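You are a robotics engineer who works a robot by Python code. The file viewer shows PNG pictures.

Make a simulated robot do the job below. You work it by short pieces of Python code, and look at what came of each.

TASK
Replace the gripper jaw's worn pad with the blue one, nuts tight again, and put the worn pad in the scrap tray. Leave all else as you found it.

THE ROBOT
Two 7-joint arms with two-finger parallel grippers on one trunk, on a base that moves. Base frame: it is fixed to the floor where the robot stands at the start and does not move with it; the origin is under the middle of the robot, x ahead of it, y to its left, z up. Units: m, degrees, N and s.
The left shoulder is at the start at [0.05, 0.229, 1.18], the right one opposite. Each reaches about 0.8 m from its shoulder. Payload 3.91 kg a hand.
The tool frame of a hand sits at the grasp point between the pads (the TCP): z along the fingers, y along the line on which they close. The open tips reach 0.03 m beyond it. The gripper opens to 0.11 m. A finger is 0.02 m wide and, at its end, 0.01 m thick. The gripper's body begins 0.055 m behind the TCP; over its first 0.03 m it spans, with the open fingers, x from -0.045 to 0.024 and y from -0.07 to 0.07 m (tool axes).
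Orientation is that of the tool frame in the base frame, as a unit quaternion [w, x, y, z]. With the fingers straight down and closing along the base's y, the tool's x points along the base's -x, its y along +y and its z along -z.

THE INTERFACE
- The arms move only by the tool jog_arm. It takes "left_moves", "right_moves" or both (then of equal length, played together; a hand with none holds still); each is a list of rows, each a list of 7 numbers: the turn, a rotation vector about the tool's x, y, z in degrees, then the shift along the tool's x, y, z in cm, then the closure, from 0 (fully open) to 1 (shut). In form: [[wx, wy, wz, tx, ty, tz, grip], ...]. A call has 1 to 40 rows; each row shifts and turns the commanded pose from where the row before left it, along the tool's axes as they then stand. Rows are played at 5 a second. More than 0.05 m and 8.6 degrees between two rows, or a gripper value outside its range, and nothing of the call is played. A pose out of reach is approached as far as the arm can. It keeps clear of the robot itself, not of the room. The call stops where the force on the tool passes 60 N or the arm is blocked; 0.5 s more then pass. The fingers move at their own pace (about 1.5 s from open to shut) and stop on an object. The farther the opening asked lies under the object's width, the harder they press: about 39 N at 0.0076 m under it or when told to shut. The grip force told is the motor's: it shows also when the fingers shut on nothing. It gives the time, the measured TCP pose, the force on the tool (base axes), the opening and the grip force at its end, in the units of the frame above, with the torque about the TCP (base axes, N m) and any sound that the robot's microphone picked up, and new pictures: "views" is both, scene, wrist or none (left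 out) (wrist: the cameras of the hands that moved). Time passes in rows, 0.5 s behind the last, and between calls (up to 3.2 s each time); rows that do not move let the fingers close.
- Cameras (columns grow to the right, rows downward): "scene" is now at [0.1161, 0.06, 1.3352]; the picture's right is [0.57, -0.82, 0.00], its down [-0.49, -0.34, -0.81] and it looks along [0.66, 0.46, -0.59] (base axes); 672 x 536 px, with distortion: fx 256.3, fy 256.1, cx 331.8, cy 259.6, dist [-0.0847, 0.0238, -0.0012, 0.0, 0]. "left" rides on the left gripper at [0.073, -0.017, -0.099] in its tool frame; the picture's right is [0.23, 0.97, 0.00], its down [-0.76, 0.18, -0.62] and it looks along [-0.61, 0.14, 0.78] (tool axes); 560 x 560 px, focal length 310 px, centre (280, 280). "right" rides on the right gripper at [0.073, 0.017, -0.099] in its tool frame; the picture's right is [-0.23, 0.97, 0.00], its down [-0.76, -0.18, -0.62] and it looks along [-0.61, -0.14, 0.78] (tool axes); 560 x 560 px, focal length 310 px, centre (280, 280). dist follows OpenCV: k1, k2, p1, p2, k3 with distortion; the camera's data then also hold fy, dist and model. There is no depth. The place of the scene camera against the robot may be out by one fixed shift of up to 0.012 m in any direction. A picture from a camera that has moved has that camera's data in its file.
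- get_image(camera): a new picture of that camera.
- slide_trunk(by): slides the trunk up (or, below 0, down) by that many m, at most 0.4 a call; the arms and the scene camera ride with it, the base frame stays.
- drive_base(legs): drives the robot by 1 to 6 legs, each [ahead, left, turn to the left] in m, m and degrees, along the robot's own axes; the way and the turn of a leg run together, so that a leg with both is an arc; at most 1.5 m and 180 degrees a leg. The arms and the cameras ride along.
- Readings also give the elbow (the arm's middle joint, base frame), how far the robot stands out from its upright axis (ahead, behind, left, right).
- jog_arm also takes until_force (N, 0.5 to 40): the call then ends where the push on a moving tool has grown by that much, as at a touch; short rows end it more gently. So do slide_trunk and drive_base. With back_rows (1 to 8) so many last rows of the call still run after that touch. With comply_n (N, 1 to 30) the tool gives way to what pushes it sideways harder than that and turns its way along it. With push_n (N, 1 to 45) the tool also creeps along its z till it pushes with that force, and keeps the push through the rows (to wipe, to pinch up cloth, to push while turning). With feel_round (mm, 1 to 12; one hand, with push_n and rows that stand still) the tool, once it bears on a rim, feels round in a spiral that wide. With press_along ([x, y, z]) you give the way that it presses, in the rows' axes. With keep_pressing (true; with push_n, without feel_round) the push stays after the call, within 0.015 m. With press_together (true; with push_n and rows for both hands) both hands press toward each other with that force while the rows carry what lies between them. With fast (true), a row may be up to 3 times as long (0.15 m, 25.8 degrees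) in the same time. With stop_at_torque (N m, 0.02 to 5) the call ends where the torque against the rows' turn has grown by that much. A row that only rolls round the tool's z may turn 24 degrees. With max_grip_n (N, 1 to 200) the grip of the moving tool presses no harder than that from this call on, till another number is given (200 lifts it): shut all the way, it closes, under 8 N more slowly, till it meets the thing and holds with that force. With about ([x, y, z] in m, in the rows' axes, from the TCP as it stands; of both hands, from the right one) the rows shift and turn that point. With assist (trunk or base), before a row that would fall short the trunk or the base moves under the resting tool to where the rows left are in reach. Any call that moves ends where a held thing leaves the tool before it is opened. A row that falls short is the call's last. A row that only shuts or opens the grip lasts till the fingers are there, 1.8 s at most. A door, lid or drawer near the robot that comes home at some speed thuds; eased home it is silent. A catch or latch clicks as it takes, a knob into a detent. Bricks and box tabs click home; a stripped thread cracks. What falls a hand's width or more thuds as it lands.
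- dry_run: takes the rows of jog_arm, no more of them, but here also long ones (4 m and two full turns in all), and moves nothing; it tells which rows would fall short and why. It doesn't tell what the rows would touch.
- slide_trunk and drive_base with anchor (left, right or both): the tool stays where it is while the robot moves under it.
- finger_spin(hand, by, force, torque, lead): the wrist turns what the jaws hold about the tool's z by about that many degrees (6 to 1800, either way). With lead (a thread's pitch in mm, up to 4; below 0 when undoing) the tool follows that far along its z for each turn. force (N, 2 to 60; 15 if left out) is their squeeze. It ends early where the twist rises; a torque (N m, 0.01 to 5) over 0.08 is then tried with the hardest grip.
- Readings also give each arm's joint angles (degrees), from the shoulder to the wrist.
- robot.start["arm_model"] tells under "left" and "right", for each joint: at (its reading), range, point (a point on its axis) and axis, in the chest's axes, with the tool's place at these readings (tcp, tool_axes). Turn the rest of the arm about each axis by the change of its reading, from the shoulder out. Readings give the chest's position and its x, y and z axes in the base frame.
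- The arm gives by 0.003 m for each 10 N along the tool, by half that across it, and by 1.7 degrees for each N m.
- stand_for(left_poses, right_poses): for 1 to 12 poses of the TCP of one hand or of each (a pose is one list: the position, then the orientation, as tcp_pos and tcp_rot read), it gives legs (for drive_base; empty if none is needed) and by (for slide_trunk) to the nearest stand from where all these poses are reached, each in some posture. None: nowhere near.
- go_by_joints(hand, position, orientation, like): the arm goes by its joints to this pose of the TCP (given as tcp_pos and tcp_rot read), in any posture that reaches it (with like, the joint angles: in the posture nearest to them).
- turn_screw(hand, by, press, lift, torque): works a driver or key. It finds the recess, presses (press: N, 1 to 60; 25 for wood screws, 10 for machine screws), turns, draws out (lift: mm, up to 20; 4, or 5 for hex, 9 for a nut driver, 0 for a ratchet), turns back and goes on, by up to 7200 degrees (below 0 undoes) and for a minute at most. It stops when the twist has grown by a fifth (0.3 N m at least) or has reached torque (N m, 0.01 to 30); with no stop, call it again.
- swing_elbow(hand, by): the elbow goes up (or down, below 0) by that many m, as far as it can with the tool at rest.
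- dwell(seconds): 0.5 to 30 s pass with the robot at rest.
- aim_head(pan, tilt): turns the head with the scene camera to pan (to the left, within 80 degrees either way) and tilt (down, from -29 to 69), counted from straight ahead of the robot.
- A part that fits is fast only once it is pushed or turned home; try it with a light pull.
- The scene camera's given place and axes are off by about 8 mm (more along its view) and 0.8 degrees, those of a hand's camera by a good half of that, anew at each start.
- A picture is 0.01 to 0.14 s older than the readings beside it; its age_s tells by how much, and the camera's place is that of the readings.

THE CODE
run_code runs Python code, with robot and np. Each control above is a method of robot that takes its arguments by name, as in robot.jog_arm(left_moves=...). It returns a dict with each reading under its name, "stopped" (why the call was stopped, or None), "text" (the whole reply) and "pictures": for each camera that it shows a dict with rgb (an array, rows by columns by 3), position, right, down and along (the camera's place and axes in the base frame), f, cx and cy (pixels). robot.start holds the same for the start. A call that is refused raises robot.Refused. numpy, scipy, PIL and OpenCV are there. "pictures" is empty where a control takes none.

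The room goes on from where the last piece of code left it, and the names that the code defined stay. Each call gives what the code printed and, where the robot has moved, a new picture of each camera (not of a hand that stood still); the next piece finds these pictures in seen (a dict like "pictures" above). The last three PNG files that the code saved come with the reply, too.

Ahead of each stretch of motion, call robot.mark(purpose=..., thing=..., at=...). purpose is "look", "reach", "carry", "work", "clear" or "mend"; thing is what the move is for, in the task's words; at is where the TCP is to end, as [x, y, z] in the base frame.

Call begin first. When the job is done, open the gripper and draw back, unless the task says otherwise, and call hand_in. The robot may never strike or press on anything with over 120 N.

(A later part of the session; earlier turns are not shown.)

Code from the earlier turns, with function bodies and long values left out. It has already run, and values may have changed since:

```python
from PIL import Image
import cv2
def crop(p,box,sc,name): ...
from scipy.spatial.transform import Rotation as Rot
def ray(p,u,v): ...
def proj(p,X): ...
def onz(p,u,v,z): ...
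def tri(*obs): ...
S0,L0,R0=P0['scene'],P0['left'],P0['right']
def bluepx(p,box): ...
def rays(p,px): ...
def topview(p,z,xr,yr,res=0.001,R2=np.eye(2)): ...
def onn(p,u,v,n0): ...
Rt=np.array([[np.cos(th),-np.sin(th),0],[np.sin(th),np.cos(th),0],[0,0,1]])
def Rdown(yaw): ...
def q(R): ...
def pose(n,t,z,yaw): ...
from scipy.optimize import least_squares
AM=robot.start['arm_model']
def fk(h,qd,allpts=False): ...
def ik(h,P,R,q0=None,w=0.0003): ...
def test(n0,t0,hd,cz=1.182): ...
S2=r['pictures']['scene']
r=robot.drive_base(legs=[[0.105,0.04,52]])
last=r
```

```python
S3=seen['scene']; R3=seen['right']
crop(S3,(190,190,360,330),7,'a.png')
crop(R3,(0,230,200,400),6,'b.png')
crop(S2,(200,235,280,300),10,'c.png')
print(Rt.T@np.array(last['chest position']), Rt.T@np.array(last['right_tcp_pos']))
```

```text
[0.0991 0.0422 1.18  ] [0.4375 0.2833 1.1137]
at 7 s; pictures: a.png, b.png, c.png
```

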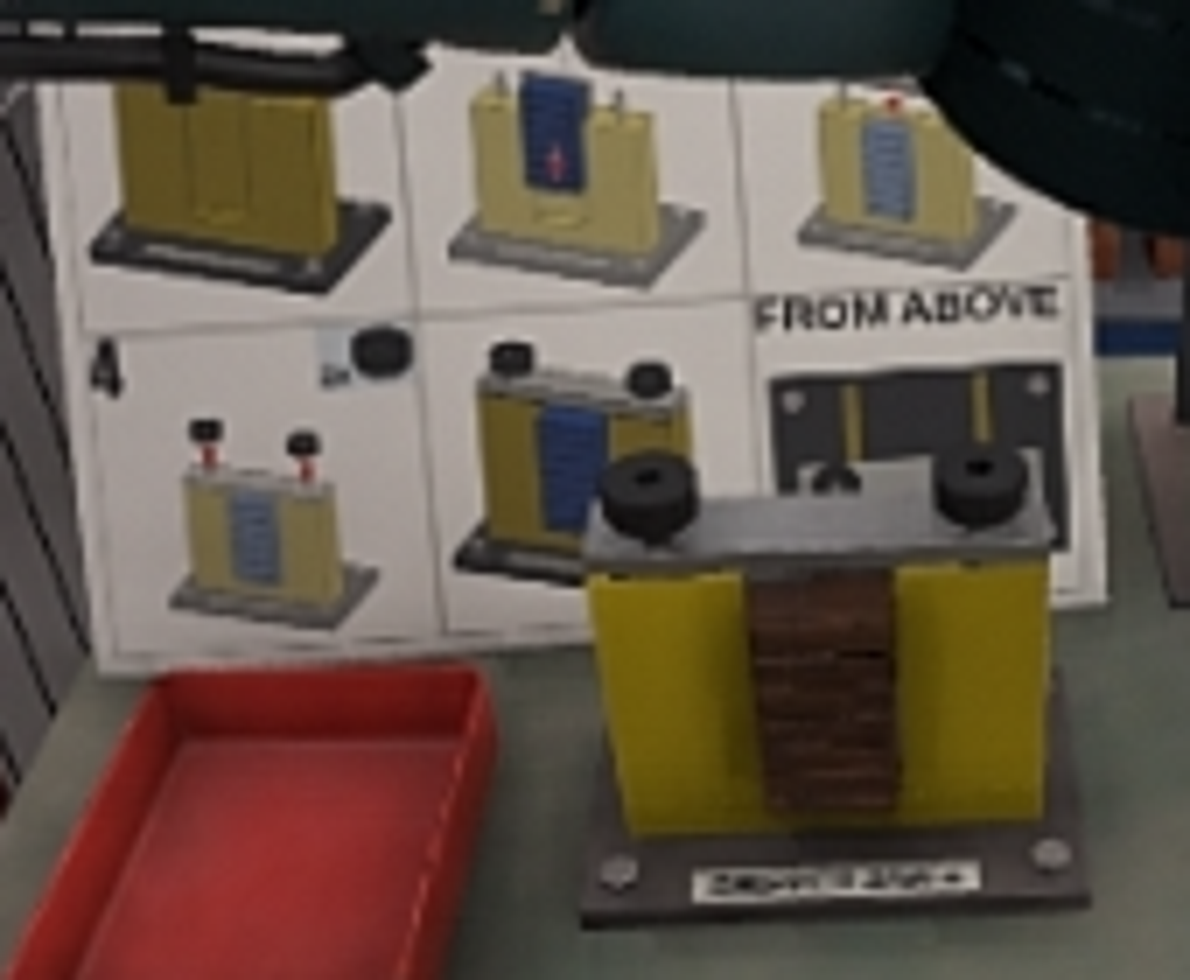

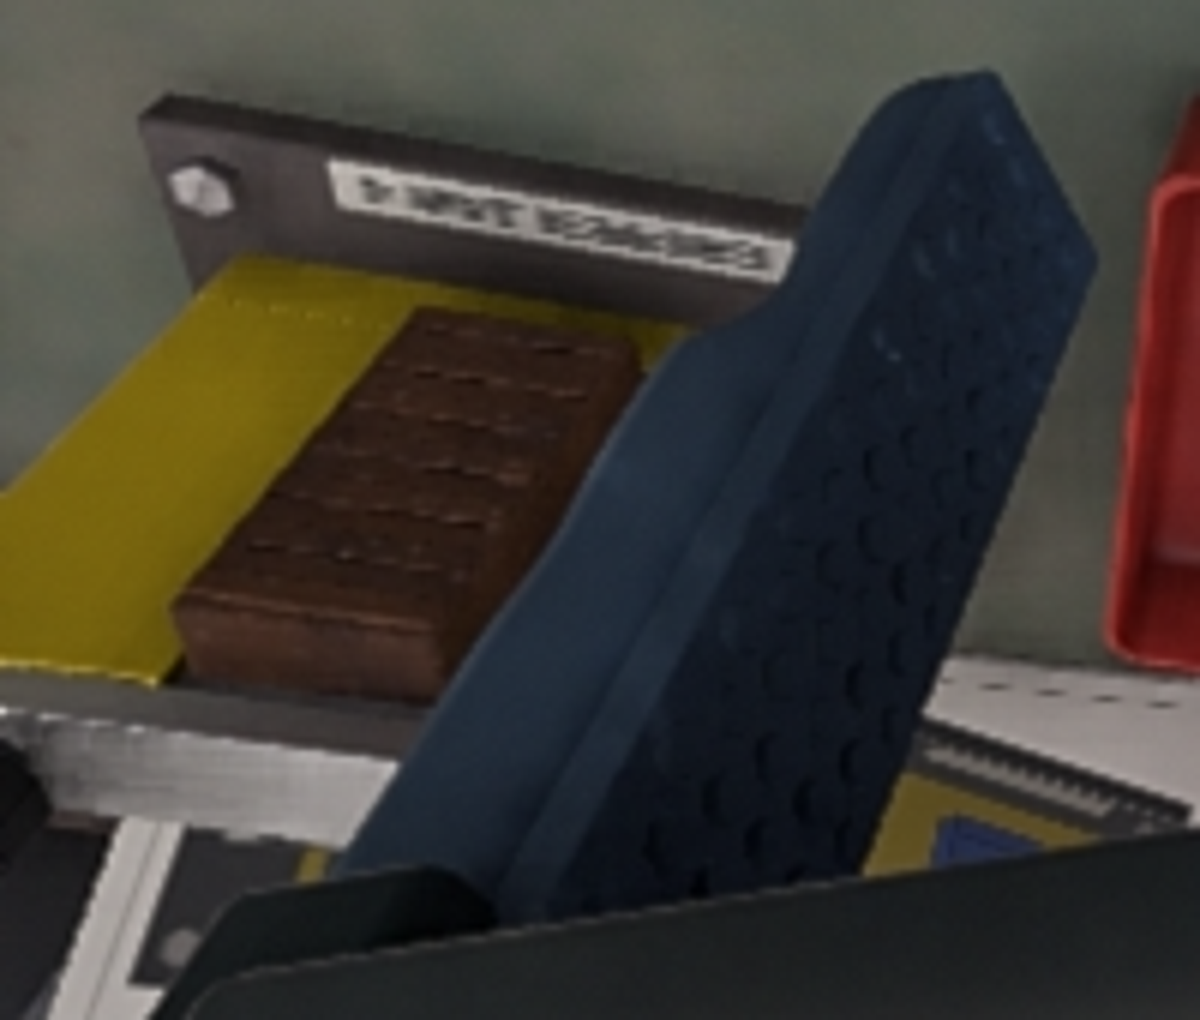

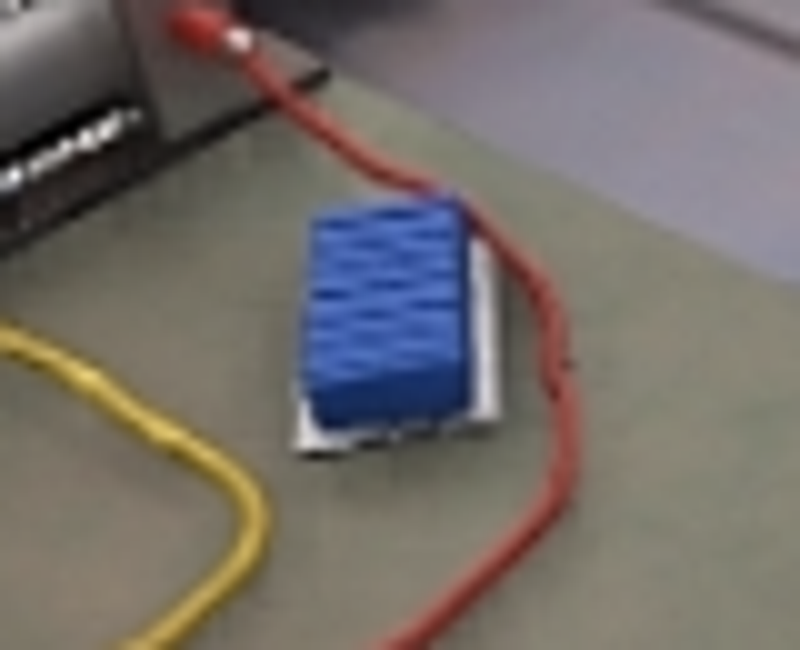

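```python
T=lambda X: Rt.T@np.array(X,float)
def tt(*o): X,e=tri(*o); return T(X),e
s3=lambda u,v:(S3,190+u/7-.5+.5/7,190+v/7-.5+.5/7); r3=lambda u,v:(R3,u/6-.5+.5/6,230+v/6-.5+.5/6); l0=lambda u,v:(L0,200+u/4-.5+.5/4,240+v/4-.5+.5/4); s0=lambda u,v:(S0,230+u/6-.5+.5/6,150+v/6-.5+.5/6)
print('screwR',tt(r3(200,190),l0(104,347)),tt(r3(200,190),s3(1050,853)))
print('baseFR',tt(r3(140,118),l0(70,318)),tt(r3(140,118),s3(1090,888)))
print('corner',tt((R3,368,165),(L0,497,139)),tt((R3,368,165),(S3,138,412)))
print('yellow FR bottom',tt(r3(236,256),s3(1042,815)))
print('pad top R',tt(r3(175,600),s3(897,612)),'pad top L',tt(r3(438,630),s3(752,622)))
print('pad bottom R',tt(r3(415,310),s3(897,810)),'pad bottom L',tt(r3(612,335),s3(768,815)))
for z in (1.0,1.01,1.02): print(z,T(onz(*s3(648,478),z)),T(onz(*s3(980,467),z)),T(onz(*s0(540,485),z)),T(onz(*s0(783,505),z)))
print('base',[T(onz(*s3(u,v),.858)) for u,v in ((583,910),(1090,888),(632,835),(1042,815))])
print('baseR',[T(onz(*r3(u,v),.858)) for u,v in ((140,118),(236,256),(690,328))])
print('tray',[T(onz(R3,u,v,.88)) for u,v in ((192,259),(290,278),(265,350),(184,340))])
print('poster',T(onz(*r3(940,655),.85)),T(onz(R3,275,352,.85)))
```

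```text
screwR (array([0.6729, 0.0078, 0.874 ]), [0.0019, 0.0019]) (array([0.6633, 0.0116, 0.8755]), [0.0079, 0.0079])
baseFR (array([ 0.6582, -0.0029,  0.8699]), [0.0026, 0.0026]) (array([ 0.6524, -0.0017,  0.8687]), [0.0077, 0.0077])
corner (array([0.4435, 0.3808, 0.887 ]), [0.0023, 0.0023]) (array([0.4492, 0.3984, 0.8437]), [0.0079, 0.0079])
yellow FR bottom (array([0.6838, 0.013 , 0.8729]), [0.0077, 0.0077])
pad top R (array([0.6734, 0.0618, 0.9758]), [0.0063, 0.0063]) pad top L (array([0.6692, 0.1074, 0.9768]), [0.0062, 0.0062])
pad bottom R (array([0.6674, 0.0641, 0.8955]), [0.0081, 0.0081]) pad bottom L (array([0.6598, 0.107 , 0.9015]), [0.0072, 0.0072])
1.0 [0.7057 0.1405 1.    ] [0.7069 0.0332 1.    ] [0.7056 0.1383 1.    ] [0.7066 0.0318 1.    ]
1.01 [0.6916 0.1378 1.01  ] [0.6927 0.0337 1.01  ] [0.6884 0.1343 1.01  ] [0.6894 0.0311 1.01  ]
1.02 [0.6774 0.1351 1.02  ] [0.6785 0.0342 1.02  ] [0.6713 0.1304 1.02  ] [0.6722 0.0303 1.02  ]
base [array([0.649 , 0.1735, 0.858 ]), array([ 0.6516, -0.0023,  0.858 ]), array([0.6838, 0.1605, 0.858 ]), array([0.6873, 0.0121, 0.858 ])]
baseR [array([ 0.6719, -0.0143,  0.858 ]), array([ 0.709, -0.002,  0.858]), array([0.7056, 0.1009, 0.858 ])]
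tray [array([0.6151, 0.2115, 0.88  ]), array([0.6139, 0.343 , 0.88  ]), array([0.7716, 0.3435, 0.88  ]), array([0.7793, 0.2111, 0.88  ])]
poster [0.8255 0.1588 0.85  ] [0.8096 0.3696 0.85  ]
at 7 s; pictures: none, as the robot has not moved
```

```python
from scipy.spatial.transform import Slerp
RT=Rot.from_matrix(Rt)
def Rq(wxyz): w,x,y,z=wxyz; return Rot.from_quat([x,y,z,w])
def ori(yaw=0,pitch=0,roll=0):
    # table-frame orientation: fingers down, pitched forward (toward +n after yaw) by pitch, rolled about tool z
    return Rot.from_euler('z',yaw,degrees=True)*Rot.from_euler('y',-pitch,degrees=True)*Rot.from_quat([0,1,0,0])*Rot.from_euler('z',roll,degrees=True)
def cur(r=None):
    r=r or last; return T(r['right_tcp_pos']), RT.inv()*Rq(r['right_tcp_rot'])
G={'g':0.0}
def plan(wps,start=None,smooth=0.5):
    # wps: (pos, Rot, grip, speed m/s); table frame
    p,R=start or cur(); g=G['g']; dt=0.01; Ps=[p];Qs=[R.as_quat()];Gs=[g]
    for w in wps:
        p2,R2,g2,v=w[:4]; p2=np.array(p2,float); wv=w[4] if len(w)>4 else 38
        Tt=max(np.linalg.norm(p2-p)/v,np.degrees((R.inv()*R2).magnitude())/wv,dt); n=int(np.ceil(Tt/dt))
        sl=Slerp([0,1],Rot.concatenate([R,R2]))
        for s in np.arange(1,n+1)/n:
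            Ps.append(p+(p2-p)*s); qq=sl(s).as_quat(); Qs.append(qq if qq@Qs[-1]>0 else -qq); Gs.append(g+(g2-g)*s)
        p,R,g=p2,R2,g2
    A=np.c_[np.array(Ps),np.array(Qs),np.array(Gs)]; k=max(1,int(smooth/dt))
    A=np.vstack([np.repeat(A[:1],k-1,0),A,np.repeat(A[-1:],k-1,0)])
    A=np.array([np.convolve(A[:,i],np.ones(k)/k,'valid') for i in range(8)]).T
    n=int(np.ceil((len(A)-1)*dt/0.2)); idx=np.linspace(0,len(A)-1,n+1)
    A=np.array([np.interp(idx,np.arange(len(A)),A[:,i]) for i in range(8)]).T
    rows=[]
    for a,b in zip(A[:-1],A[1:]):
        Ra,Rb=Rot.from_quat(a[3:7]),Rot.from_quat(b[3:7])
        rows.append([float(x) for x in np.r_[np.degrees((Ra.inv()*Rb).as_rotvec()),100*Ra.inv().apply(b[:3]-a[:3]),np.clip(b[7],0,1)]])
    return rows
def show(r):
    p,R=cur(r); z=R.apply([0,0,1]); y=R.apply([0,1,0])
    print('t',r['clock'],'stop',r['stopped'],'| p',p,'z',z,'y',y,'| F',T(r['right_wrist_force']).round(1),'M',T(r['right_wrist_torque']).round(2),'w',r['right_grip_width'],'gf',r['right_gripper_force'],'q',r['right_joint angles'])
    ex=[l for l in r['text'].split('\n') if l.split(':')[0] not in ('clock','trunk travel left (down, up)','robot x, y, heading','stands out','chest position','chest axes','head pan, tilt') and not l.startswith(('left_','right_'))]
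    if ex: print('   ',ex)
def jog(rows,**kw):
    global last
    r=robot.jog_arm(right_moves=rows,**kw); last=r; G['g']=rows[-1][6]; show(r); return r
def mark(purpose,thing,p): robot.mark(purpose=purpose,thing=thing,at=[float(x) for x in Rt@np.array(p,float)])
def gw(w): return 1-w/0.11
def ikT(p,R,q0=None):
    C=np.array(last['chest axes']).T; c=np.array(last['chest position'])
    return ik('right',C.T@(Rt@np.array(p)-c),C.T@Rt@R.as_matrix(),last['right_joint angles'] if q0 is None else q0)
print(ikT(*cur()))
for n,p,R in [('nutL',(.72,.13,1.02),ori(0)),('nutL',(.72,.13,1.02),ori(-90)),('nutR',(.72,.025,1.02),ori(-90)),('pad45',(.67,.075,.97),ori(0,45)),('pad45up',(.67,.075,1.08),ori(0,45)),('pad45r',(.67,.075,.97),ori(0,45,180)),('pad60',(.67,.075,.97),ori(0,60)),('blue-45',(.66,-.44,.89),ori(-38,-45)),('blue-30',(.66,-.44,.89),ori(-38,-30)),('blue0',(.66,-.44,.89),ori(-38,0)),('blue45r',(.66,-.44,.89),ori(-38,45,180)),('tray',(.68,.28,.90),ori(0,0)),('tray-20',(.68,.28,.90),ori(0,-20))]:
    x,e=ikT(p,R); print(n,x.round(0),round(e,4))
rows=plan([((.70,.128,1.105),ori(-40),gw(.06),.18)]); print(len(rows))
print(robot.dry_run(right_moves=rows)['text'])
```

```text
(array([103.2014,   4.2977, -83.1595,  84.7004, -77.3717,  98.6963,
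       -97.8337]), np.float64(6.912968895907022e-09))
nutL [  94.   28.  -92.   62.  -87.   92. -119.] 0.0
nutL [ 95.  28. -93.  62. -86.  91. -29.] 0.0
nutR [ 95.  47. -93.  78. -87.  92. -31.] 0.0
pad45 [  91.   46. -105.  114. -141.   85.  -76.] 0.0
pad45up [ 102.   47.  -98.  116. -127.   92.  -84.] 0.0
pad45r [ 117.   10. -147.  125. -137.   83. -172.] 0.1499
pad60 [  91.   42. -114.  117. -158.   91.  -65.] 0.0
blue-45 [  57.   66.  -59.   10.  -89.  115. -172.] 0.0398
blue-30 [  59.   67.  -60.   12.  -90.  107. -172.] 0.0053
blue0 [  85.   97. -106.   71.  -83.   71. -142.] 0.0
blue45r [  75.   68. -147.   87. -164.   79. -172.] 0.1917
tray [  82.   -6.  -95.   21.  -89.   81. -125.] 0.0
tray-20 [  81.   -9.  -92.    8.  -77.   89. -136.] 0.0329
12
every row is in reach
at 7 s; pictures: scene
```

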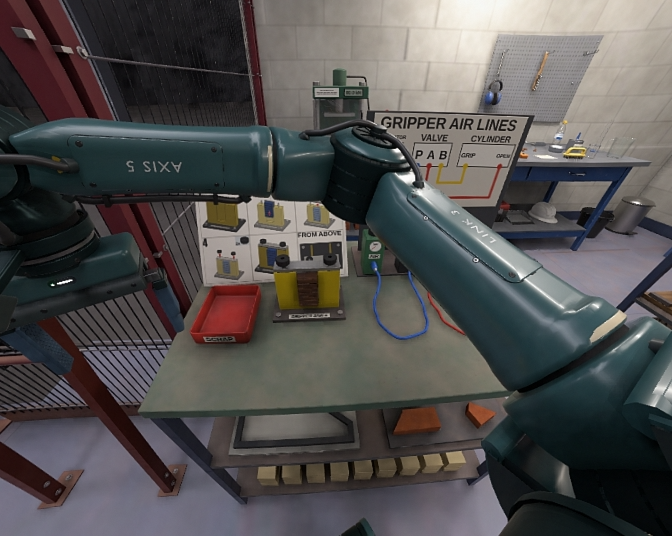

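```python
mark("reach","left nut",(.70,.128,1.105))
r=jog(rows); R4=robot.get_image(camera='right')['pictures']['right']; print({k:v for k,v in R4.items() if k!='rgb'})
crop(R4,(100,100,460,400),3,'a.png')
```

```text
t 9.7 stop None | p [0.7004 0.13   1.1055] z [ 0.0011  0.0017 -1.    ] y [0.6424 0.7663 0.002 ] | F [-0.7 -0.1 -0.3] M [-0.01 -0.03 -0.03] w 0.0601 gf 0.1 q [101.8, 28.5, -88.7, 64.9, -83.5, 100.5, -75.4]
    ["right joints allow a turn about the tool's z of: [250.0, -90.0]"]
{'position': array([0.5143, 0.4466, 1.2047]), 'right': array([0.4754, 0.8797, 0.0011]), 'down': array([ 0.6882, -0.3726,  0.6225]), 'along': array([ 0.5481, -0.2953, -0.7826]), 'f': 310.2, 'cx': 280.0, 'cy': 280.0, 'age_s': 0.052}
at 10 s; pictures: scene, right, a.png
```

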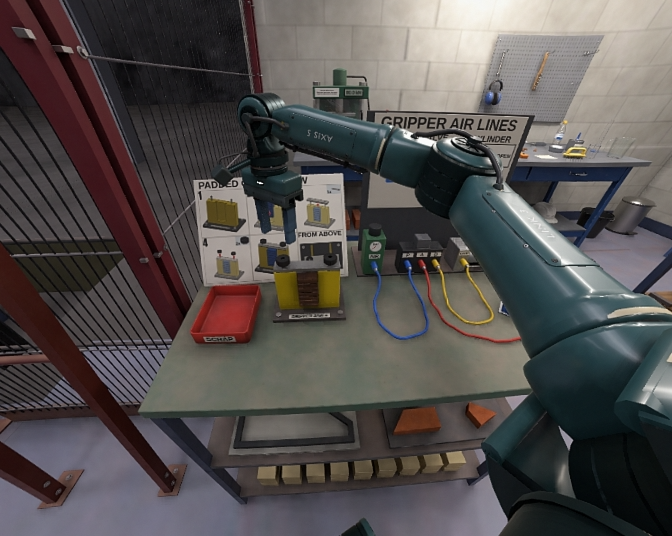

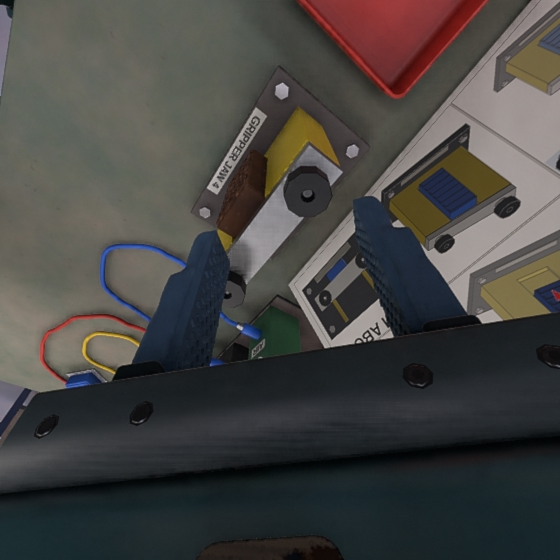

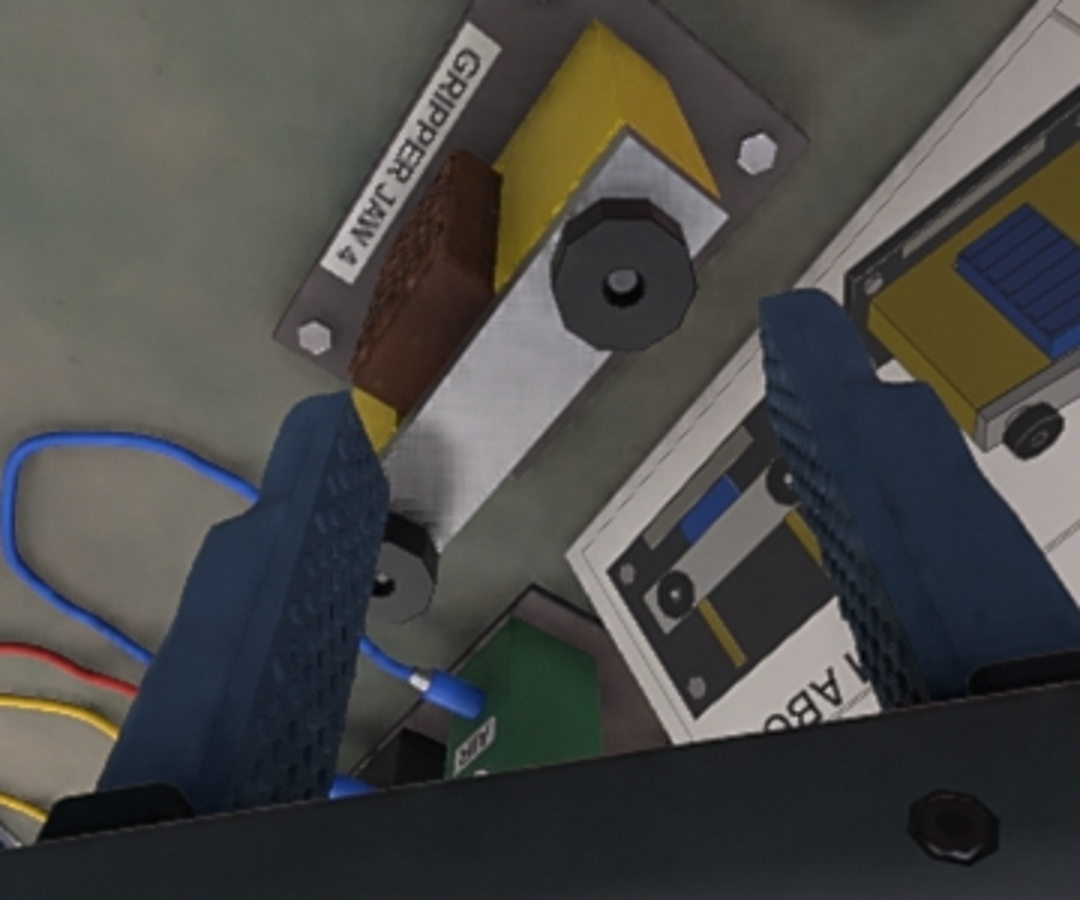

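```python
S4=seen['scene']
V={}  # name -> (picture, tcp pos, Rot) base frame
def reg(name,p,r): V[name]=(p,np.array(r['right_tcp_pos']),Rq(r['right_tcp_rot']),r['right_grip_width'])
reg('R0',R0,robot.start); reg('R4',R4,last)
V['R3']=(R3,np.array([0.2783,0.4407,1.1137]),Rq([-0.001,-0.44,0.898,0.001]),0.1102)
for n,(p,t,R,w) in V.items():
    print(n,R.inv().apply(p['position']-t),R.inv().apply(p['right']),R.inv().apply(p['along']))
def toolray(n,u,v):
    p,t,R,w=V[n];o,d=ray(p,u,v);return R.inv().apply(o-t),R.inv().apply(d)
def ony(n,u,v,y):
    o,d=toolray(n,u,v);return o+d*(y-o[1])/d[1]
def grid(p,box,sc,name,step=10,gamma=1.0):
    from PIL import ImageDraw
    a=(255*(p['rgb']/255.)**gamma).astype('u1')
    im=Image.fromarray(a).crop(box); im=im.resize((im.width*sc,im.height*sc),Image.BICUBIC); d=ImageDraw.Draw(im)
    for x in range(-(-box[0]//step)*step,box[2],step):
        X=(x-box[0]+.5)*sc; d.line([X,0,X,8],fill='yellow'); d.text((X+2,8),str(x),fill='yellow')
    for y in range(-(-box[1]//step)*step,box[3],step):
        Y=(y-box[1]+.5)*sc; d.line([0,Y,8,Y],fill='yellow'); d.text((10,Y-5),str(y),fill='yellow')
    if name: im.save(name)
    return im
def px(box,sc,U,Vv): return box[0]+(U+.5)/sc-.5, box[1]+(Vv+.5)/sc-.5
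grid(R4,(180,50,400,310),5,'a.png',gamma=.7)
grid(R3,(130,170,470,300),4,'b.png',gamma=.6)
grid(S4,(240,190,360,330),8,'c.png',gamma=.7)
```

```text
R0 [ 0.0731  0.0177 -0.0977] [-0.2252  0.9744  0.0001] [-0.6082 -0.1406  0.7812]
R4 [ 0.0738  0.0162 -0.0991] [-0.2286  0.9735  0.0008] [-0.6065 -0.1431  0.7822]
R3 [ 0.0737  0.0175 -0.0975] [-0.226   0.9741  0.0013] [-0.6091 -0.1424  0.7803]
at 10 s; pictures: a.png, b.png, c.png
```

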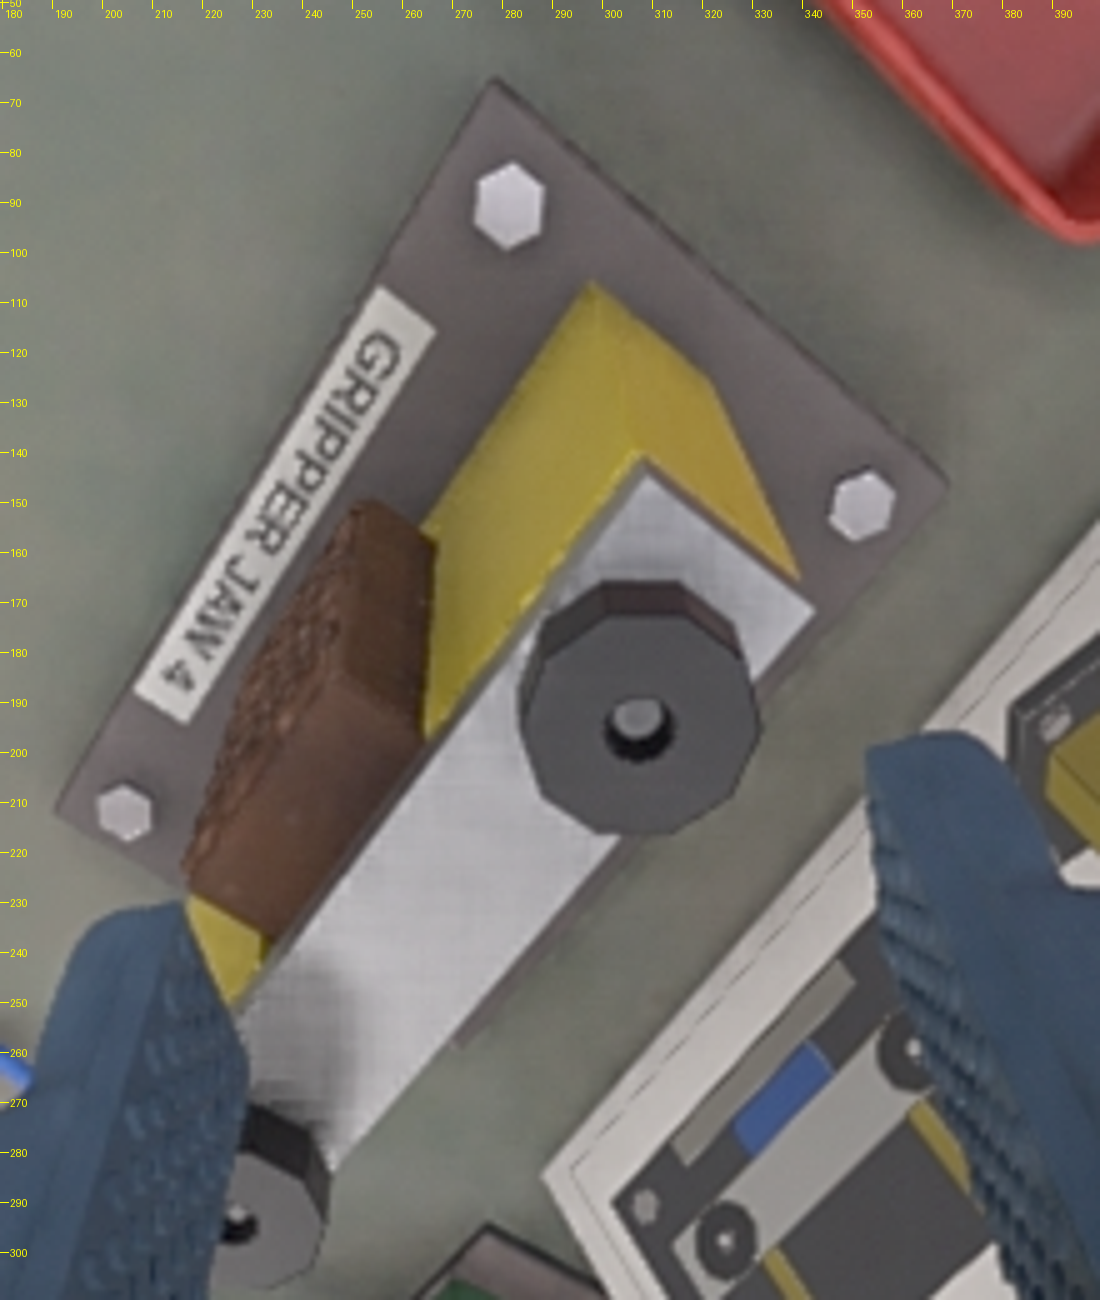

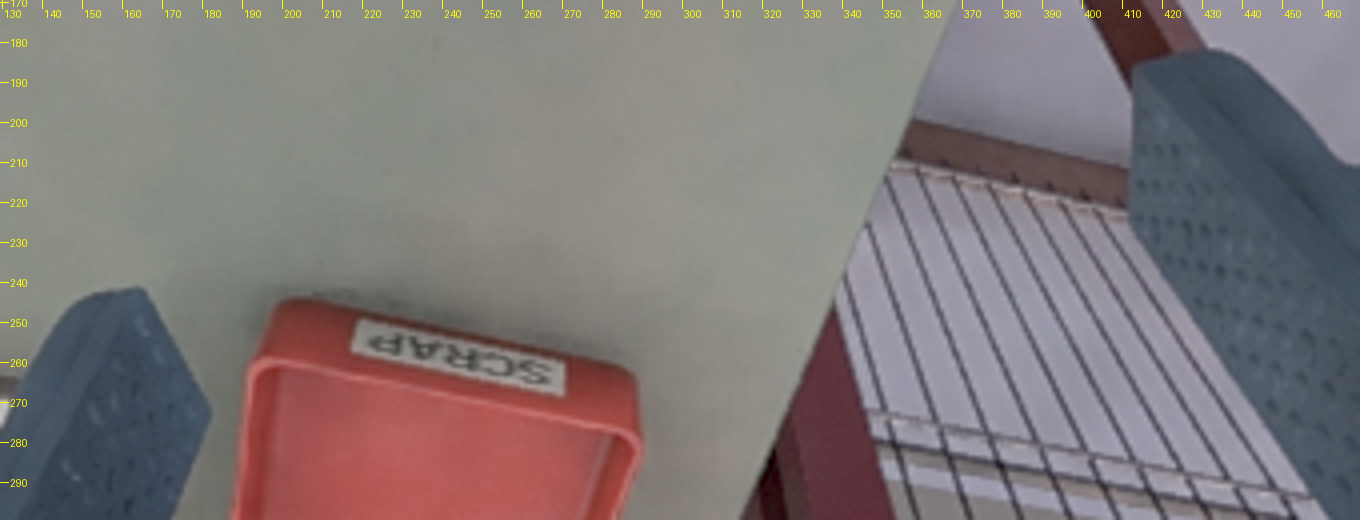

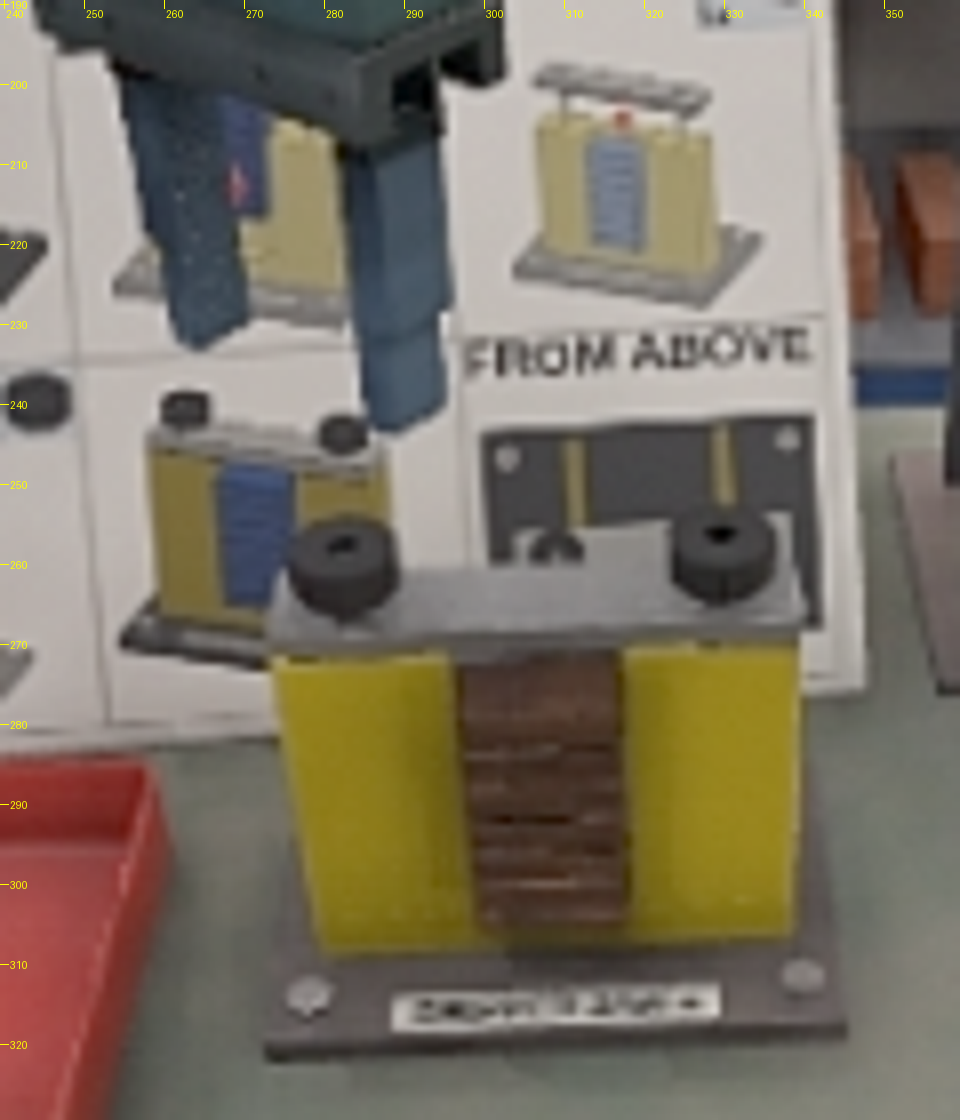

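```python
reg('S4',S4,last)
# nominal camera in the tool frame (mean of readings)
cam_t=np.array([0.073,0.017,-0.099]); 
_a=np.array([-0.6075,-0.1420,0.7815]);_a/=np.linalg.norm(_a);_r=np.array([-0.2275,0.9738,0.0]);_r-=_a*(_a@_r);_r/=np.linalg.norm(_r);cam_R=np.c_[_r,np.cross(_a,_r),_a]
def camT(p): return T(p['position']), Rt.T@np.c_[p['right'],p['down'],p['along']]
def toolfromcam(p):
    o,C=camT(p); R=C@cam_R.T; return o-R@cam_t, Rot.from_matrix(R)
def pinhole(p,c):
    x,y=c[...,0]/c[...,2],c[...,1]/c[...,2]
    if p.get('dist') is not None:
        k1,k2,p1,p2,k3=p['dist'];r2=x*x+y*y;g=1+k1*r2+k2*r2*r2+k3*r2**3
        x,y=x*g+2*p1*x*y+p2*(r2+2*x*x),y*g+p1*(r2+2*y*y)+2*p2*x*y
    return np.stack([x*p['f']+p['cx'],y*p.get('fy',p['f'])+p['cy']],-1)
PAR=dict(hx=(0,.003),hy=(0,.003),hz=(0,.003),ha=(0,.007),hb=(0,.007),hc=(0,.007),
 sx=(0,.008),sy=(0,.008),sz=(0,.01),sa=(0,.014),sb=(0,.014),sc=(0,.014),hcx=(0,.5),
 n0=(.70,1),t0=(.08,1),yaw=(0,1),zb=(.858,1),bw=(.09,1),bf=(-.035,1),bb=(.08,1),si=(.012,1),sh=(.003,.002),
 lw=(.05,1),lf=(-.03,1),lb=(-.02,1),jw=(.073,1),zbar=(.985,1),barf=(0,1),barb=(.03,1),nn=(.015,1),nt=(.052,1),zn=(1.0,1),pw=(.022,1),pf=(-.02,1),pz=(.977,1),pz0=(.88,1),fa=(.009,.002),fz=(.03,.0005))
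def J(m,n,t,z):
    c,s=np.cos(m['yaw']),np.sin(m['yaw']); return np.array([m['n0']+c*n-s*t,m['t0']+s*n+c*t,z])
PT=dict(baseFL=lambda m:J(m,m['bf'],m['bw'],m['zb']),baseFR=lambda m:J(m,m['bf'],-m['bw'],m['zb']),baseBL=lambda m:J(m,m['bb'],m['bw'],m['zb']),
 scFL=lambda m:J(m,m['bf']+m['si'],m['bw']-m['si'],m['zb']+m['sh']),scFR=lambda m:J(m,m['bf']+m['si'],-m['bw']+m['si'],m['zb']+m['sh']),scBL=lambda m:J(m,m['bb']-m['si'],m['bw']-m['si'],m['zb']+m['sh']),
 lFL=lambda m:J(m,m['lf'],m['lw'],m['zb']),lBL=lambda m:J(m,m['lb'],m['lw'],m['zb']),lFR=lambda m:J(m,m['lf'],-m['lw'],m['zb']),lBR=lambda m:J(m,m['lb'],-m['lw'],m['zb']),
 yFL=lambda m:J(m,0,m['jw'],m['zb']),yFR=lambda m:J(m,0,-m['jw'],m['zb']),
 barFL=lambda m:J(m,m['barf'],m['jw'],m['zbar']),barFR=lambda m:J(m,m['barf'],-m['jw'],m['zbar']),barBL=lambda m:J(m,m['barb'],m['jw'],m['zbar']),barBR=lambda m:J(m,m['barb'],-m['jw'],m['zbar']),
 nutL=lambda m:J(m,m['nn'],m['nt'],m['zn']),nutR=lambda m:J(m,m['nn'],-m['nt'],m['zn']),
 padL=lambda m:J(m,m['pf'],m['pw'],m['pz']),padR=lambda m:J(m,m['pf'],-m['pw'],m['pz']),padL0=lambda m:J(m,m['pf'],m['pw'],m['pz0']),padR0=lambda m:J(m,m['pf'],-m['pw'],m['pz0']))
OBS=[]
def add(view,box,sc,sig=0.7,**pts):
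    for k,(U,W) in pts.items(): OBS.append((view,k,np.array(px(box,sc,U,W)),sig))
add('R4',(180,50),5,baseFL=(493,82),baseBL=(948,487),baseFR=(57,810),scFL=(510,208),scBL=(862,507),scFR=(125,813),lFL=(380,287),lBL=(437,331),lFR=(134,692),lBR=(187,724),yFL=(592,281),barFL=(646,473),barBL=(815,610),nutL=(639,729),nutR=(237,1224),fLa=(186,901),fLb=(249,1065),fRa=(866,750),fRb=(876,915))
add('R4',(180,50),5,2,padL=(342,672),padR=(180,868),padL0=(358,503))
add('R3',(0,230),6,baseFR=(140,118),scFR=(200,188),lFR=(328,158),lBR=(338,208),yFR=(236,256))
add('R3',(0,230),6,2,padR=(175,600),padL=(438,630),padR0=(415,310))
add('R3',(130,170),4,fLa=(143,289),fLb=(212,412),fRa=(1134,66),fRb=(1129,222))
add('S4',(240,190),8,baseFL=(266,1044),baseFR=(846,1022),scFL=(308,994),scFR=(802,974),lFL=(391,1030),lFR=(721,1015),yFL=(322,955),yFR=(795,935),nutL=(342,545),nutR=(720,533),barFL=(266,642),barFR=(806,620))
def camM(m,p):
    o,C=camT(p); k='s' if p.get('dist') is not None else 'h'
    return o+C@np.array([m[k+'x'],m[k+'y'],m[k+'z']]), C@Rot.from_rotvec([m[k+'a'],m[k+'b'],m[k+'c']]).as_matrix()
def projM(m,p,X):
    o,C=camM(m,p); return pinhole(p,(np.array(X)-o)@C)
def point(m,view,k):
    if k[0]=='f' and k[1] in 'LR':
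        p,t,R,w=V[view]; X=np.array([m['fa']*(1 if k[2]=='a' else -1),(w/2)*(1 if k[1]=='R' else -1),m['fz']])
        tp,tR=toolfromcam(p) if p.get('dist') is None else (T(t),RT.inv()*R)
        return tp+tR.apply(X)
    return PT[k](m)
EXTRA=[]
def fit(verbose=True,thr=1.5):
    global M
    keys=list(PAR); x0=np.array([PAR[k][0] for k in keys],float); sg=np.array([PAR[k][1] for k in keys],float)
    def res(x):
        m=dict(zip(keys,x)); r=[(projM(m,V[v][0],point(m,v,k))-uv)/s for v,k,uv,s in OBS]
        return np.r_[np.concatenate(r),(x-x0)/sg,[f(m) for f in EXTRA]]
    s=least_squares(res,x0,x_scale=0.01,loss='soft_l1',f_scale=2); M=dict(zip(keys,s.x)); sd=np.sqrt(np.diag(np.linalg.inv(s.jac.T@s.jac)))
    if verbose:
        print(' '.join(f'{k}={v:.4f}({e*1000:.1f})' for k,v,e in zip(keys,s.x,sd)))
        for i,(v,k,uv,sig) in enumerate(OBS):
            e=s.fun[2*i:2*i+2]*sig
            if np.abs(e).max()>thr: print(v,k,e.round(1))
fit()
print(PT['nutL'](M),PT['nutR'](M))
```

```text
hx=-0.0026(0.5) hy=-0.0013(0.6) hz=0.0072(0.5) ha=-0.0044(3.5) hb=-0.0037(2.7) hc=0.0106(2.8) sx=0.0041(5.4) sy=-0.0081(6.0) sz=0.0093(4.6) sa=0.0064(9.9) sb=0.0106(8.9) sc=0.0059(5.4) hcx=-0.0000(500.0) n0=0.7033(1.0) t0=0.0758(0.5) yaw=0.0006(3.6) zb=0.8580(2.4) bw=0.0892(0.6) bf=-0.0344(0.7) bb=0.0835(1.1) si=0.0131(0.4) sh=0.0046(0.9) lw=0.0503(0.4) lf=-0.0329(0.8) lb=-0.0196(0.8) jw=0.0751(0.5) zbar=0.9857(2.2) barf=0.0007(1.0) barb=0.0309(1.2) nn=0.0161(0.9) nt=0.0530(0.5) zn=1.0053(1.3) pw=0.0221(0.9) pf=-0.0162(1.3) pz=0.9678(2.1) pz0=0.8841(3.6) fa=0.0091(0.1) fz=0.0299(0.5)
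R4 fRb [0.5 3.7]
R4 padL [-2.5 -1.2]
R4 padR [1.6 1.5]
[0.7194 0.1288 1.0053] [0.7194 0.0229 1.0053]
at 10 s; pictures: none, as the robot has not moved
```

```python
nL=PT['nutL'](M)
mark("reach","left nut",(nL[0],nL[1],1.023))
rows=plan([((nL[0],nL[1],1.055),ori(-70),gw(.052),.08),((nL[0],nL[1],1.023),ori(-70),gw(.052),.05)])
r=jog(rows); R5=robot.get_image(camera='right')['pictures']['right']; reg('R5',R5,last)
print(toolfromcam(R5)[0])
def overlay(view,box,sc,name,keys=None,gamma=.7,extra=()):
    from PIL import ImageDraw
    p=V[view][0]; im=grid(p,box,sc,None,gamma=gamma); d=ImageDraw.Draw(im)
    for k,X in [(k,point(M,view,k)) for k in (list(PT)+['fLa','fLb','fRa','fRb'] if keys is None else keys)]+list(extra):
        u,v=projM(M,p,X); U,W=(u-box[0]+.5)*sc-.5,(v-box[1]+.5)*sc-.5
        d.ellipse([U-2,W-2,U+2,W+2],fill='lime'); d.text((U+4,W),k,fill='lime')
    im.save(name)
overlay('R5',(150,60,420,400),4,'a.png')
```

```text
t 12.2 stop None | p [0.7202 0.1285 1.022 ] z [-0.0029 -0.0027 -1.    ] y [ 0.9402  0.3406 -0.0037] | F [ 1.  -0.8 -0.1] M [ 0.   -0.02  0.  ] w 0.0523 gf 0.2 q [95.2, 28.4, -93.5, 62.0, -85.3, 91.5, -49.0]
    ["right joints allow a turn about the tool's z of: [220.0, -120.0]"]
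[0.7208 0.1285 1.0204]
at 12 s; pictures: scene, right, a.png
```

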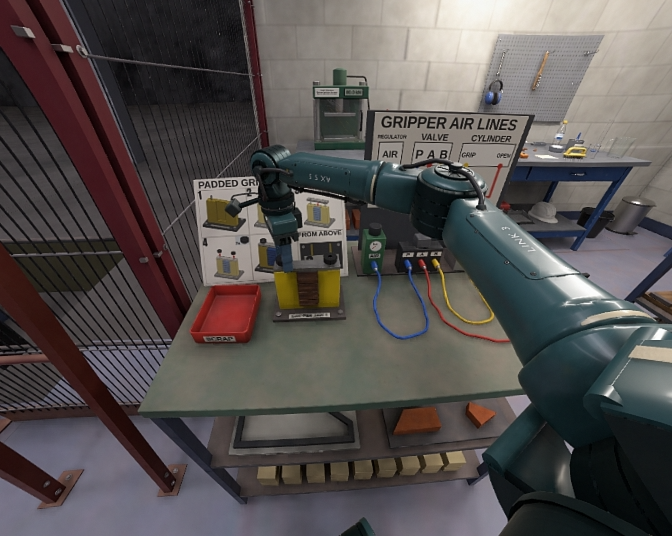

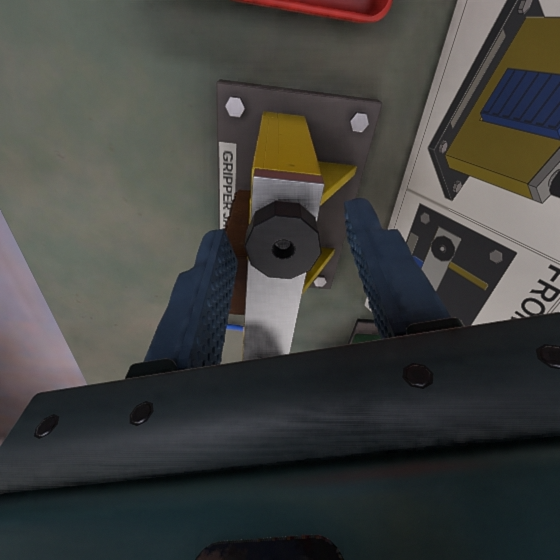

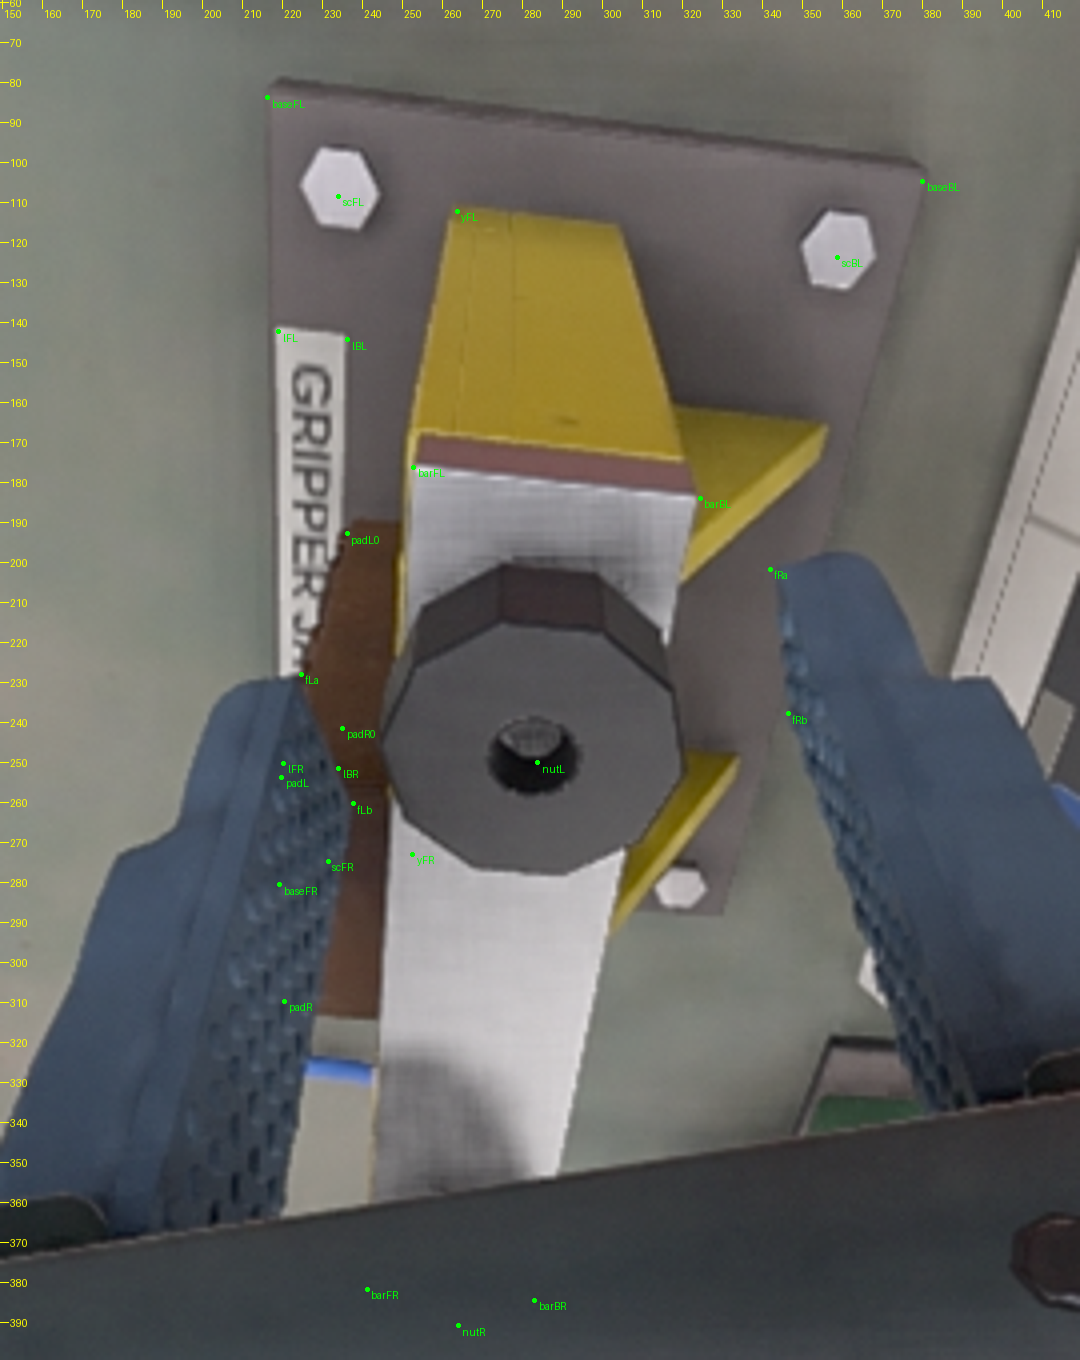

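```python
add('R5',(150,60),4,baseFL=(268,88),baseBL=(924,172),scFL=(340,189),scBL=(839,251),lFL=(275,326),lBL=(346,334),yFL=(451,207),barFL=(414,465),barBL=(697,495),nutL=(534,756),fLa=(296,677),fLb=(348,797),fRa=(775,567))
OBS=[o for o in OBS if not (o[0]=='R4' and o[1]=='fRb')]
fit()
tp,tR=toolfromcam(R5); print(PT['nutL'](M),tR.inv().apply(PT['nutL'](M)-tp), tp, cur()[0])
for i in range(3):
    p=robot.get_image(camera='right'); print(toolfromcam(p['pictures']['right'])[0], p.keys())
def rayM(p,u,v):
    o,C=camM(M,p)
    if p.get('dist') is not None:
        K=np.array([[p['f'],0,p['cx']],[0,p['fy'],p['cy']],[0,0,1]]); x,y=cv2.undistortPointsIter(np.array([[[u,v]]],float),K,np.array(p['dist'],float),None,None,(3,100,1e-9))[0,0]
    else: x,y=(u-p['cx'])/p['f'],(v-p['cy'])/p['f']
    d=C@[x,y,1]; return o,d/np.linalg.norm(d)
def onM(p,uv,val,ax=2):
    o,d=rayM(p,*uv); return o+d*(val-o[ax])/d[ax]
vs=[onM(R5,px((150,60),4,*w),M['zn']) for w in [(384,745),(415,660),(495,622),(603,627),(667,680),(685,768),(650,838),(568,875),(468,866),(403,820)]]
c=np.mean(vs,0); print(c,[round(np.linalg.norm(v-c),4) for v in vs])
print('nut bottom', onM(R5,px((150,60),4,500,564),vs[2][1],1), 'bar bottom',onM(R5,px((150,60),4,421,433),PT['barFL'](M)[1],1))
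```

```text
hx=-0.0030(0.3) hy=-0.0007(0.4) hz=0.0076(0.5) ha=0.0009(1.9) hb=-0.0005(1.6) hc=0.0098(1.6) sx=0.0037(5.4) sy=-0.0118(6.0) sz=0.0069(4.2) sa=-0.0004(9.8) sb=0.0103(8.8) sc=0.0039(5.5) hcx=0.0000(500.0) n0=0.7028(0.5) t0=0.0765(0.4) yaw=0.0032(2.8) zb=0.8557(1.1) bw=0.0899(0.4) bf=-0.0339(0.5) bb=0.0849(0.6) si=0.0133(0.2) sh=0.0045(0.8) lw=0.0506(0.3) lf=-0.0327(0.6) lb=-0.0191(0.6) jw=0.0750(0.4) zbar=0.9865(1.0) barf=0.0013(0.5) barb=0.0310(0.6) nn=0.0163(0.5) nt=0.0528(0.4) zn=1.0051(0.9) pw=0.0220(0.9) pf=-0.0156(1.1) pz=0.9664(1.8) pz0=0.8820(3.2) fa=0.0091(0.1) fz=0.0299(0.5)
R4 padL [-2.2 -1.8]
R4 padR [1.9 0.9]
R5 fLb [1.1 1.8]
[0.719  0.1294 1.0051] [ 0.0014 -0.0013  0.0153] [0.7208 0.1285 1.0204] [0.7202 0.1285 1.022 ]
[0.7208 0.1285 1.0204] dict_keys(['stopped', 'text', 'taken', 'pictures'])
[0.7208 0.1285 1.0204] dict_keys(['stopped', 'text', 'taken', 'pictures'])
[0.7208 0.1285 1.0204] dict_keys(['stopped', 'text', 'taken', 'pictures'])
[0.7188 0.1296 1.0051] [np.float64(0.0154), np.float64(0.016), np.float64(0.0155), np.float64(0.0159), np.float64(0.0157), np.float64(0.0158), np.float64(0.0165), np.float64(0.0162), np.float64(0.0161), np.float64(0.0162)]
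nut bottom [0.7137 0.1441 0.992 ] bar bottom [0.7041 0.1515 0.9771]
at 12 s; pictures: none, as the robot has not moved
```

```python
mark("work","left nut",(0.719,0.1294,1.021))
r=jog([[0,0,0,.14,-.13,0,gw(.045)],[0,0,0,0,0,0,1],[0,0,0,0,0,0,1]])
r=jog([[0,0,-2,0,0,0,1],[0,0,-2,0,0,0,1],[0,0,0,0,0,0,1],[0,0,0,0,0,0,1],[0,0,0,0,0,0,1]])
```

```text
t 13.2 stop None | p [0.7194 0.1268 1.0221] z [-0.0001 -0.0028 -1.    ] y [ 0.9393  0.3431 -0.0011] | F [ 1.1 -2.2  0.7] M [-0.1  -0.03  0.03] w 0.0305 gf 38.7 q [95.4, 28.6, -93.6, 62.8, -85.5, 91.4, -48.4]
    ["right joints allow a turn about the tool's z of: [220.0, -120.0]"]
t 14.3 stop None | p [0.7196 0.1269 1.0221] z [ 0.0028 -0.0028 -1.    ] y [0.9137 0.4064 0.0014] | F [ 3.  -1.9 -0.6] M [-0.01  0.   -0.08] w 0.0305 gf 39.1 q [95.3, 28.6, -93.5, 62.9, -85.6, 91.5, -52.3]
    ["right joints allow a turn about the tool's z of: [220.0, -120.0]"]
at 14 s; pictures: scene, right
```

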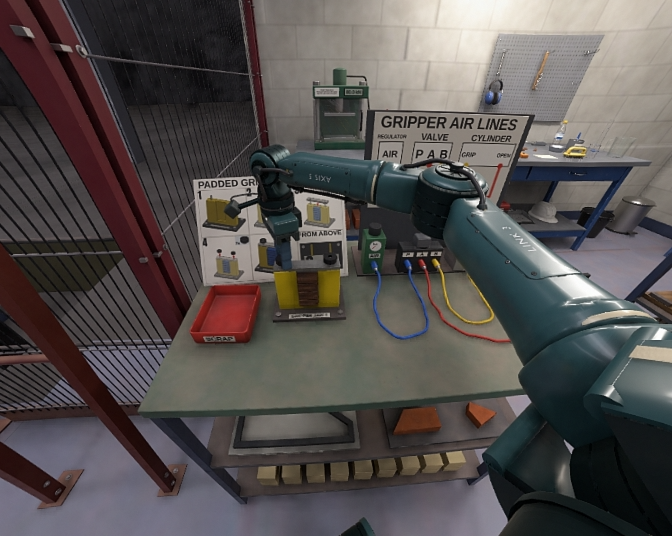

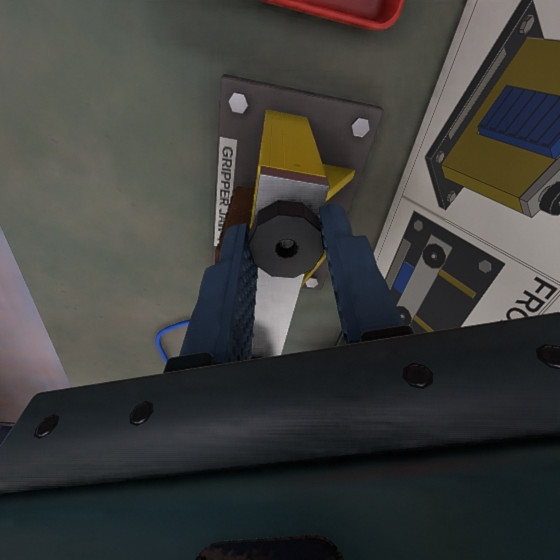

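```python
R6=seen['right']; reg('R6',R6,last); print(toolfromcam(R6)[0])
def spin(**kw):
    global last
    r=robot.finger_spin(hand='right',**kw); last=r; show(r); print({k:v for k,v in r.items() if not k.startswith(('left','right','chest','text','pictures'))}); return r
r=spin(by=-360,force=15,torque=0.8,lead=-1.25)
R7=robot.get_image(camera='right')['pictures']['right']; reg('R7',R7,last); print(toolfromcam(R7)[0])
a=grid(R6,(210,150,360,310),5,None,gamma=.6); b=grid(R7,(210,150,360,310),5,None,gamma=.6)
Image.fromarray(np.hstack([np.array(a),np.array(b)])).save('a.png')
```

```text
[0.7188 0.129  1.0205]
t 45.9 stop None | p [0.7194 0.1298 1.0239] z [ 0.007  -0.0071 -0.9999] y [0.9129 0.4082 0.0035] | F [-0.2 -0.4  0.2] M [-0.03 -0.03  0.01] w 0.0483 gf 0.1 q [92.0, 28.3, -86.6, 62.9, -90.9, 94.8, -52.1]
    ['fingers rolled: -360.0', 'strokes: 4']
{'stopped': None, 'clock': 45.9, 'trunk travel left (down, up)': [-0.399, 0.104], 'robot x, y, heading': [0.0694, 0.0795, 52.1], 'stands out': [0.647, 0.295, 0.587, 0.422], 'head pan, tilt': [-30.1, 35.9], 'fingers rolled': -360.0, 'strokes': 4}
[0.7195 0.1292 1.023 ]
at 46 s; pictures: scene, right, a.png
```

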